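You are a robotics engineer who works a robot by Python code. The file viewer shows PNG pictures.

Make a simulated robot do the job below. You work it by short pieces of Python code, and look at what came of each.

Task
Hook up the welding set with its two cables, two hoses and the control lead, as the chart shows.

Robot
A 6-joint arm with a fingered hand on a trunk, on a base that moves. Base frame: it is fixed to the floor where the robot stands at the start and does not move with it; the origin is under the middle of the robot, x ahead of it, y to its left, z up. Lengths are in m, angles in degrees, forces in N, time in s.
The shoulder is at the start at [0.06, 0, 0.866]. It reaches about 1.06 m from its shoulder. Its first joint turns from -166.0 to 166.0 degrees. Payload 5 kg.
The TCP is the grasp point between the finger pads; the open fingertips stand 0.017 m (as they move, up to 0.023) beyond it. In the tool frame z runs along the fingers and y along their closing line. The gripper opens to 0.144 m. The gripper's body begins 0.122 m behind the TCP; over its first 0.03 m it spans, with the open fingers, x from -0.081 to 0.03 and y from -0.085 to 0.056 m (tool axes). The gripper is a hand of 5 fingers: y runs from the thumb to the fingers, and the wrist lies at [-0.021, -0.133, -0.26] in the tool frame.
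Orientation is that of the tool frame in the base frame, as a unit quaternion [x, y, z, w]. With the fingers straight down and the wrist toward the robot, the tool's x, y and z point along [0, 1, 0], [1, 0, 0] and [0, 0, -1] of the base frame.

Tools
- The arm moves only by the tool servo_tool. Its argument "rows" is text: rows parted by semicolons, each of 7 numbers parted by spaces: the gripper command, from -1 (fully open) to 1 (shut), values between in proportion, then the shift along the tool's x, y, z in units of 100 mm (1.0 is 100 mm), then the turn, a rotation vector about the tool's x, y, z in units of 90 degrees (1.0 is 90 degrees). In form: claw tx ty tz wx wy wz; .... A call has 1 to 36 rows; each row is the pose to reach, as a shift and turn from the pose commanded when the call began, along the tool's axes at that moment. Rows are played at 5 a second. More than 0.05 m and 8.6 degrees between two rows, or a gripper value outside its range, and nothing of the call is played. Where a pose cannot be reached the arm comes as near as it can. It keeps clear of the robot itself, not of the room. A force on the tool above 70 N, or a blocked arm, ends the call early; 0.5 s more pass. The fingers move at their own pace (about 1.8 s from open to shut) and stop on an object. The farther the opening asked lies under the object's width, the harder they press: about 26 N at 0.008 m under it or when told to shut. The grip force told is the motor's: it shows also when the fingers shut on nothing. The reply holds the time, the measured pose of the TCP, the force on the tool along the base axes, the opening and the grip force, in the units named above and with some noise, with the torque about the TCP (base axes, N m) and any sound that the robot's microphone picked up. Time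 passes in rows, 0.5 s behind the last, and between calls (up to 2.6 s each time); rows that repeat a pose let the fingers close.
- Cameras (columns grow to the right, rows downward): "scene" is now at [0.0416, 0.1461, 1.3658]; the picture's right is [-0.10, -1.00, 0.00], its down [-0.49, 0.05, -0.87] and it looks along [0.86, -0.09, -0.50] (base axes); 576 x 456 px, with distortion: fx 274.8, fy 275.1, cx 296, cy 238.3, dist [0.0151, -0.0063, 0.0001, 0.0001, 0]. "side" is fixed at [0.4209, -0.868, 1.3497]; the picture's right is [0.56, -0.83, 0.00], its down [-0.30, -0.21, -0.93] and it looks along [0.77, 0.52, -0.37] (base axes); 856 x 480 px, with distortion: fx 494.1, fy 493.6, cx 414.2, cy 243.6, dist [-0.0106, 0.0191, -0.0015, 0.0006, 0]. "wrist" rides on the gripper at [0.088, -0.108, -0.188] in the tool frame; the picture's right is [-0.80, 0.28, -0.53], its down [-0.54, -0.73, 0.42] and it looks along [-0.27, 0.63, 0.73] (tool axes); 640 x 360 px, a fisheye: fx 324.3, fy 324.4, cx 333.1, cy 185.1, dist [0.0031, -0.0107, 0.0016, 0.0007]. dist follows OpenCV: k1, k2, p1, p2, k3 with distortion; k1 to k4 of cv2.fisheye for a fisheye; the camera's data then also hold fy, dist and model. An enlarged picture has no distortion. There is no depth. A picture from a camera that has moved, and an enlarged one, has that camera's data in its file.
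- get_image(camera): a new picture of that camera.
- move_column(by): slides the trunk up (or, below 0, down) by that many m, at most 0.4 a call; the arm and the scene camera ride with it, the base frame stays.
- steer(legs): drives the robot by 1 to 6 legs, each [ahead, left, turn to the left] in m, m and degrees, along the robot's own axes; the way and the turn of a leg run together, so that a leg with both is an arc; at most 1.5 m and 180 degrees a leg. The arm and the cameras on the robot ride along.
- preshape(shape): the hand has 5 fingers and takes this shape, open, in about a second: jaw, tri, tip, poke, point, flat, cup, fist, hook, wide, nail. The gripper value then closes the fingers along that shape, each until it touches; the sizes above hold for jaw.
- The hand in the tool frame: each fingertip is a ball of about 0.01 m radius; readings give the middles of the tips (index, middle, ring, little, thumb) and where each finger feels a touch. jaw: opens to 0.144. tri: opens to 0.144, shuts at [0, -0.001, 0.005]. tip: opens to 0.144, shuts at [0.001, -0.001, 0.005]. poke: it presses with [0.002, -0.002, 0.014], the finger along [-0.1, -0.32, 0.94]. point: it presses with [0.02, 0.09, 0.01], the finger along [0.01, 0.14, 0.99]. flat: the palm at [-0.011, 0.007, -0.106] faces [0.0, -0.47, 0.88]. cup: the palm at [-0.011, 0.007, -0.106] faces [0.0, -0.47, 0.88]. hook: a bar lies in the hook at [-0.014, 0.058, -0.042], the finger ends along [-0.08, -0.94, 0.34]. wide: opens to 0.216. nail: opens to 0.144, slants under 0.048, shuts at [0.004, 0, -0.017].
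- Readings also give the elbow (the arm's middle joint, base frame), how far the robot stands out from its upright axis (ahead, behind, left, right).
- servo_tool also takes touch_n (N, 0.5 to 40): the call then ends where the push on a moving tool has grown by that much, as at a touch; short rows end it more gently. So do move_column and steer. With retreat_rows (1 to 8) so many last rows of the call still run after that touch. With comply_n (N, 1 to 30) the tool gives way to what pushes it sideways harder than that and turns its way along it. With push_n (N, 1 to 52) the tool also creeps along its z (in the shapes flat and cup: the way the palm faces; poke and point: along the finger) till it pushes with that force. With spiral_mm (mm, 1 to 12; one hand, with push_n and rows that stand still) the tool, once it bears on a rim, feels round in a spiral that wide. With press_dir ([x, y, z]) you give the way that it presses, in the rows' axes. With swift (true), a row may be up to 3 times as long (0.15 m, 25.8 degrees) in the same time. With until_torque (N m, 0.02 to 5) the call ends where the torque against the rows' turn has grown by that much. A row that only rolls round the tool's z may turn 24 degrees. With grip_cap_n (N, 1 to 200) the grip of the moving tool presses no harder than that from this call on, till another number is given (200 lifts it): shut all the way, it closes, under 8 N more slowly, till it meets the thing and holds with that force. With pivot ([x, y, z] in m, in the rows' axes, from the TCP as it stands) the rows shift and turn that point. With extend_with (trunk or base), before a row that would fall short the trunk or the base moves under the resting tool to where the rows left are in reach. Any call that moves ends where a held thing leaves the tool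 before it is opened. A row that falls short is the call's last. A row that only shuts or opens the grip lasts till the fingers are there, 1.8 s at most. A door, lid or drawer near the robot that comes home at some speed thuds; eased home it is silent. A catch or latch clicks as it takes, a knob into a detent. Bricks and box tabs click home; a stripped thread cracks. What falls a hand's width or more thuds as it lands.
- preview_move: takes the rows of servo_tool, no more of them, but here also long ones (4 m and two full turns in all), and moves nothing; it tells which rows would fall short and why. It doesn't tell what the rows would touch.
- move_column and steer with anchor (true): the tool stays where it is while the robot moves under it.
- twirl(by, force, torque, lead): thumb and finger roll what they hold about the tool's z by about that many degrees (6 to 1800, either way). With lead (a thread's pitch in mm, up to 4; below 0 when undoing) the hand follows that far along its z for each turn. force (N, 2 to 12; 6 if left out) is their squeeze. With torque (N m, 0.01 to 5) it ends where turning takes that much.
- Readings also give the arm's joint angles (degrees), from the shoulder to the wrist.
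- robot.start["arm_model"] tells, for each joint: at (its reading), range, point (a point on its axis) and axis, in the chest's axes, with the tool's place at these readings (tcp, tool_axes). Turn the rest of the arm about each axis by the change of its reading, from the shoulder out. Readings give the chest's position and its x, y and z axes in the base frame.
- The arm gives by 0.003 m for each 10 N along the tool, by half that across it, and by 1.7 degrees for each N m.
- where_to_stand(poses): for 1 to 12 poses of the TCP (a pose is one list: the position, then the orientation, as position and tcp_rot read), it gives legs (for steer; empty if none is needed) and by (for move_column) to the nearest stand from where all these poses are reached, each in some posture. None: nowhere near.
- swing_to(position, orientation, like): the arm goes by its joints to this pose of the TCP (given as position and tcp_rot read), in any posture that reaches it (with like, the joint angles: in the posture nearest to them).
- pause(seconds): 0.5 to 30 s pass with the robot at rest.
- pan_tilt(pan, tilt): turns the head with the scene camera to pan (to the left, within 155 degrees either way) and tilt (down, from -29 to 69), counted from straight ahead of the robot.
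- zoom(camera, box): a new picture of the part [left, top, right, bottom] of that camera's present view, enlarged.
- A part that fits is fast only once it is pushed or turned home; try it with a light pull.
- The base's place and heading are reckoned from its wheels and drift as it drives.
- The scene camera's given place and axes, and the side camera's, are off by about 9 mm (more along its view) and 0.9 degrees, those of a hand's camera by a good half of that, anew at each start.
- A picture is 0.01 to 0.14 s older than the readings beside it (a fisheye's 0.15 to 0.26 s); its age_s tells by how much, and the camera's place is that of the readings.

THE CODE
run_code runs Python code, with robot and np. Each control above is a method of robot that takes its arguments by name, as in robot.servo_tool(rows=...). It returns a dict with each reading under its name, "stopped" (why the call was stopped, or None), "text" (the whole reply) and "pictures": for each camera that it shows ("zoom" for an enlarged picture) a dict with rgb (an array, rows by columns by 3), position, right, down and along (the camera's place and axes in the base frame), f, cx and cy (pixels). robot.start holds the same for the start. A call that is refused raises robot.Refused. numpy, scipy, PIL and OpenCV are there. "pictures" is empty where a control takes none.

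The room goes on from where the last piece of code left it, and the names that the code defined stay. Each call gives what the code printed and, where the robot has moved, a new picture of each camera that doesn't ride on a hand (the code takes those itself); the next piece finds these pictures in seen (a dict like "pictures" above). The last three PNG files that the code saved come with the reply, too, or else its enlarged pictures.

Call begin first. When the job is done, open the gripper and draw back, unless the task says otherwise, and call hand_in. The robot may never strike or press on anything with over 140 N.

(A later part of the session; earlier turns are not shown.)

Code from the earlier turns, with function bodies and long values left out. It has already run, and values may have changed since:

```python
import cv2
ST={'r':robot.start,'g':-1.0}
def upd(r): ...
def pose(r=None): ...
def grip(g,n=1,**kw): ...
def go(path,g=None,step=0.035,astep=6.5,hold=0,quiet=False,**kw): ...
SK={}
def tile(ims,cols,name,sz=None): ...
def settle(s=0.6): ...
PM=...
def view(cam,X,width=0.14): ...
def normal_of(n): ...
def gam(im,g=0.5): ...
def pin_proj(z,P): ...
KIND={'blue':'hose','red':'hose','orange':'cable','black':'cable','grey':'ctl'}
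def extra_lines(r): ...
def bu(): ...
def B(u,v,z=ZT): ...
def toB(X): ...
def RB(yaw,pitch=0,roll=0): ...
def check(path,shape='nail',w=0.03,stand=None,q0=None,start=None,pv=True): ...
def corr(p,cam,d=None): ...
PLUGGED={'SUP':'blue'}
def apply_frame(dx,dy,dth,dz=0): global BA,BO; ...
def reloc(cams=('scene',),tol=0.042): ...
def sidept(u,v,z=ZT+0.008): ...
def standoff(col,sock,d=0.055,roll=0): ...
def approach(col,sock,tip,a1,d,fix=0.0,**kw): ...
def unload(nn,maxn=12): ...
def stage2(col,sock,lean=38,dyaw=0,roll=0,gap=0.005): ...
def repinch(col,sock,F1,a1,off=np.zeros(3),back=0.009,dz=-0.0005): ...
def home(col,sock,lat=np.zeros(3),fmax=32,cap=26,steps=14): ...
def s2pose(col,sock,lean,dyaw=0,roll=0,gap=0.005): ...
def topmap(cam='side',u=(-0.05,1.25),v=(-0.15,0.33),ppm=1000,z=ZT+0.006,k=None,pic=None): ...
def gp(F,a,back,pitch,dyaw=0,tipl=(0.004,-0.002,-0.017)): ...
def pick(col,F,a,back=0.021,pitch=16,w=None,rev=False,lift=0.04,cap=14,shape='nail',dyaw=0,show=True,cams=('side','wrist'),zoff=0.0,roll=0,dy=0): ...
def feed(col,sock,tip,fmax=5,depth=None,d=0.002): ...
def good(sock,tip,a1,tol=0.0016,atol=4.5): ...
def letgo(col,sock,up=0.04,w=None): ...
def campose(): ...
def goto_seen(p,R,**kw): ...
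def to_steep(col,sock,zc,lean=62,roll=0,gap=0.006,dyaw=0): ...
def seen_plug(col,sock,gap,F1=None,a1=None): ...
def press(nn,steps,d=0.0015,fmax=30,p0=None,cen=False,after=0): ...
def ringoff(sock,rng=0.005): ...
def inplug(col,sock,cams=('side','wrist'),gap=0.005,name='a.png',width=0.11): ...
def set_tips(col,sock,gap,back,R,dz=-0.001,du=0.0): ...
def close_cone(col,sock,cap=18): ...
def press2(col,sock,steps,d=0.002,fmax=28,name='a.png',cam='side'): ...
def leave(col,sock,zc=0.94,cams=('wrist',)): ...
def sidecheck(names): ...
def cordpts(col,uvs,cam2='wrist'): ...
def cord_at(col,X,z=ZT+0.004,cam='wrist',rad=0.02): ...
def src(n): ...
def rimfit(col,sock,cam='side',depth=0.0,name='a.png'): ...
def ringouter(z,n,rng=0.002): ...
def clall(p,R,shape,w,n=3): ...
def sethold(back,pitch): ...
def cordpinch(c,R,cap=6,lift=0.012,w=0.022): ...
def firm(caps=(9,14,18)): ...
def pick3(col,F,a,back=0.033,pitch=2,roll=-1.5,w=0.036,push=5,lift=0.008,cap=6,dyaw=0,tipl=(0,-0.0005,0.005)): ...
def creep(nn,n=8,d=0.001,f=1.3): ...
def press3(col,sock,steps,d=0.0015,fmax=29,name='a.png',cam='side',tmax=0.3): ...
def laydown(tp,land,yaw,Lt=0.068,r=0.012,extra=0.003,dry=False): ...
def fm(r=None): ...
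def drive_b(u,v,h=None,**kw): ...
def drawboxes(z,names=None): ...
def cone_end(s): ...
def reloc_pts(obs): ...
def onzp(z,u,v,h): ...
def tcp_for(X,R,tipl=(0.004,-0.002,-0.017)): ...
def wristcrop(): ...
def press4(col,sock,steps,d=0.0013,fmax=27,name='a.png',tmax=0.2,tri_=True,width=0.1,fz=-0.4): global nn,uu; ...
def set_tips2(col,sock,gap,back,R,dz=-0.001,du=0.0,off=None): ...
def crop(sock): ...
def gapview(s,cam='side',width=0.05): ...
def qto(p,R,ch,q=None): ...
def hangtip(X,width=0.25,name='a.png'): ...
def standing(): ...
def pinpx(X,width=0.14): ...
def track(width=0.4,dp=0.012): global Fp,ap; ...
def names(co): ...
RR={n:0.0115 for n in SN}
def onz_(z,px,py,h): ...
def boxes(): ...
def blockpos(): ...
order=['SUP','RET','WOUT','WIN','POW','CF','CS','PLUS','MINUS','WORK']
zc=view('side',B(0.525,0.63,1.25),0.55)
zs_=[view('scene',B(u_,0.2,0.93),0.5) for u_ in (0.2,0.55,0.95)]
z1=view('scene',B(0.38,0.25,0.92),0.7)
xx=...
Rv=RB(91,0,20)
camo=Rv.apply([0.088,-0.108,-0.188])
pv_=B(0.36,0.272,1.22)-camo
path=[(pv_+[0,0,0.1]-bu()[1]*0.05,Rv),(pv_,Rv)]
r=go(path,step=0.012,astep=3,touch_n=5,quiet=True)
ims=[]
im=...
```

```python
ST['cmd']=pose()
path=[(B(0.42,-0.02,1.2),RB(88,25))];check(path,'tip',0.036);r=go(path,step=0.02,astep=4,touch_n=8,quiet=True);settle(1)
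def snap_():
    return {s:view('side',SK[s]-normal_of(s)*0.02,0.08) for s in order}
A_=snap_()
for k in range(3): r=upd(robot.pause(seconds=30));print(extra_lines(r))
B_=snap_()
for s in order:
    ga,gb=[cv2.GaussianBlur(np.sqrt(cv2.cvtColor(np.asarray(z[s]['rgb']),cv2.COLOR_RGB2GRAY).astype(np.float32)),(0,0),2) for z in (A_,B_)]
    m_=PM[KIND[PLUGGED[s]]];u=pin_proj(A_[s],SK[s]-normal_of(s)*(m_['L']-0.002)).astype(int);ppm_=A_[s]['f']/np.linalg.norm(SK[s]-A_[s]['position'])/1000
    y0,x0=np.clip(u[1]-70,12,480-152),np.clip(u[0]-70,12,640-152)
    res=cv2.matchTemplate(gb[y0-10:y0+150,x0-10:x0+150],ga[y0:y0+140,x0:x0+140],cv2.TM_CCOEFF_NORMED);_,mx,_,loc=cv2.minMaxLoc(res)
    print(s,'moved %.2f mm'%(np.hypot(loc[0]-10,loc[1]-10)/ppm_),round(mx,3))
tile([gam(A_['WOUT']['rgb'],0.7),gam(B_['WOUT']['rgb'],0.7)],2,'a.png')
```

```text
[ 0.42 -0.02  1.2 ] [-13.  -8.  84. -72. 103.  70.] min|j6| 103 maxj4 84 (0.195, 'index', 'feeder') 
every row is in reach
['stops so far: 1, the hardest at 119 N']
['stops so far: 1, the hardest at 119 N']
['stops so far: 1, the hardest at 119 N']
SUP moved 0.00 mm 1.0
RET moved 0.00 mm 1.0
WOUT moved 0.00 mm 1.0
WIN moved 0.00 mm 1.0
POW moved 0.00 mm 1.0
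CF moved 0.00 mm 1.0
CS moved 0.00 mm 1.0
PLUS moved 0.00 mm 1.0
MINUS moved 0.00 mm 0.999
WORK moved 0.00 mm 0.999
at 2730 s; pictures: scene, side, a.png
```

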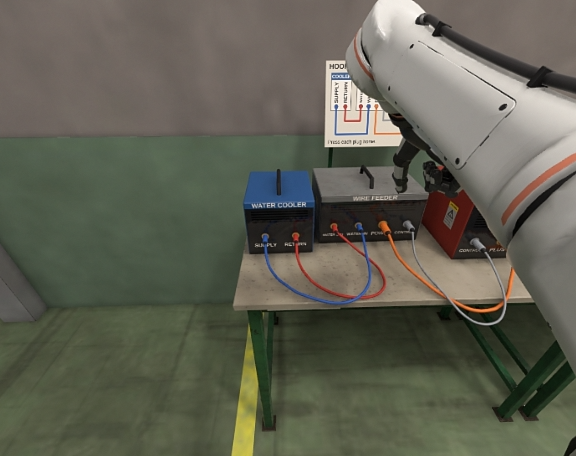

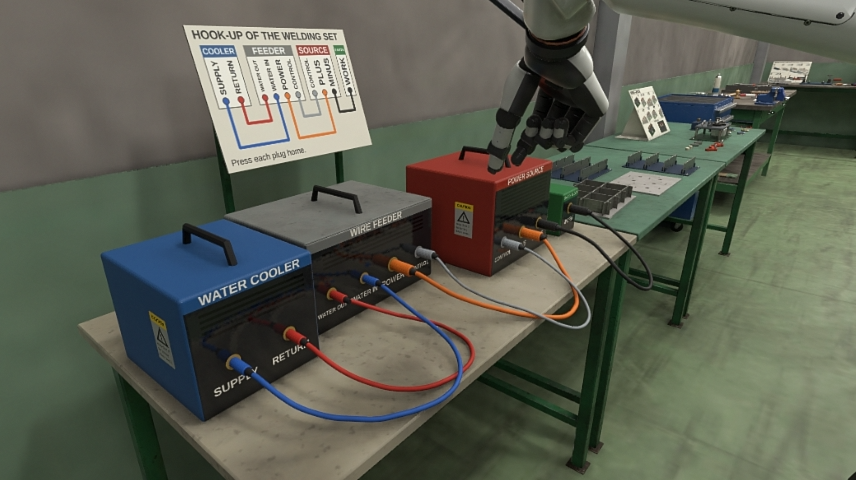

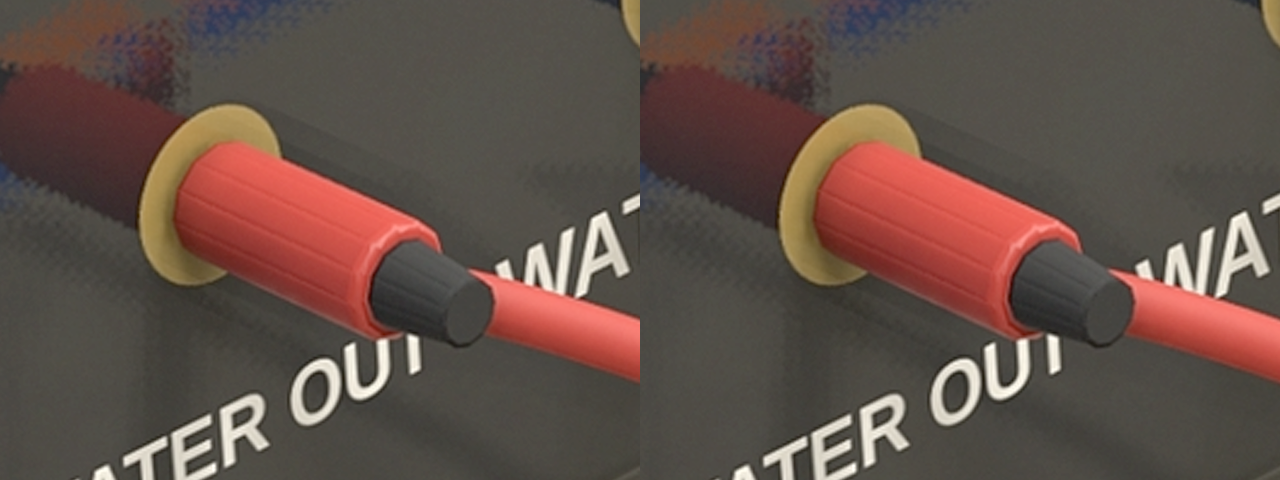

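```python
upd(robot.preshape(shape='jaw'));ST['g']=-1;ST['cmd']=None;r=grip(-1,3,grip_cap_n=200);settle()
r=drive_b(0.70,-0.80,touch_n=8);print(r['stopped'])
upd(robot.pan_tilt(pan=12,tilt=28));r=settle(1.5);print(r['grip_width'],r['mean force'],toB(pose()[0]))
```

```text
[1.3373, -1.338, 79.5] None
at [ 0.706 -0.801] 83.0 hand [ 0.812 -0.234  1.2  ]
None
0.1435 [-0.17, -0.08, 0.26] [ 0.8123 -0.2336  1.1996]
at 2745 s; pictures: scene, side
```

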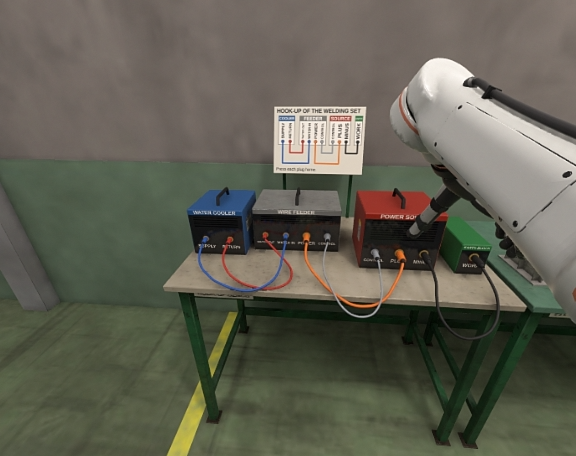

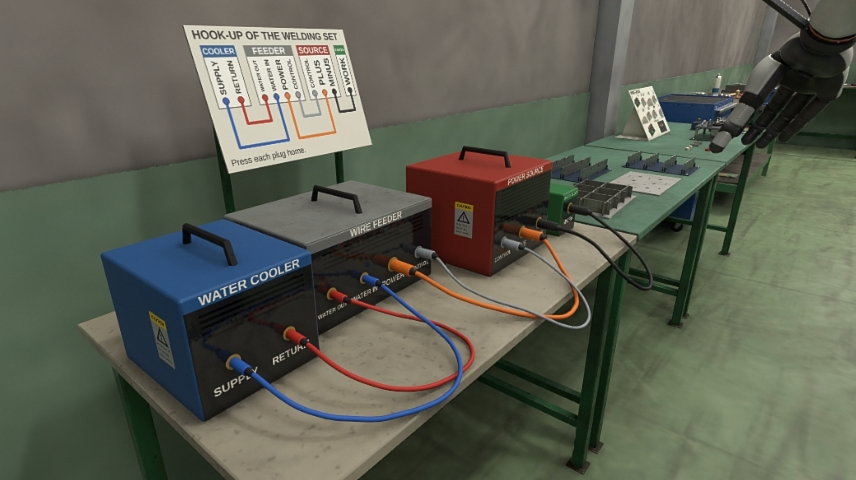

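Request:
hand_in()

```text
Handed in.
```

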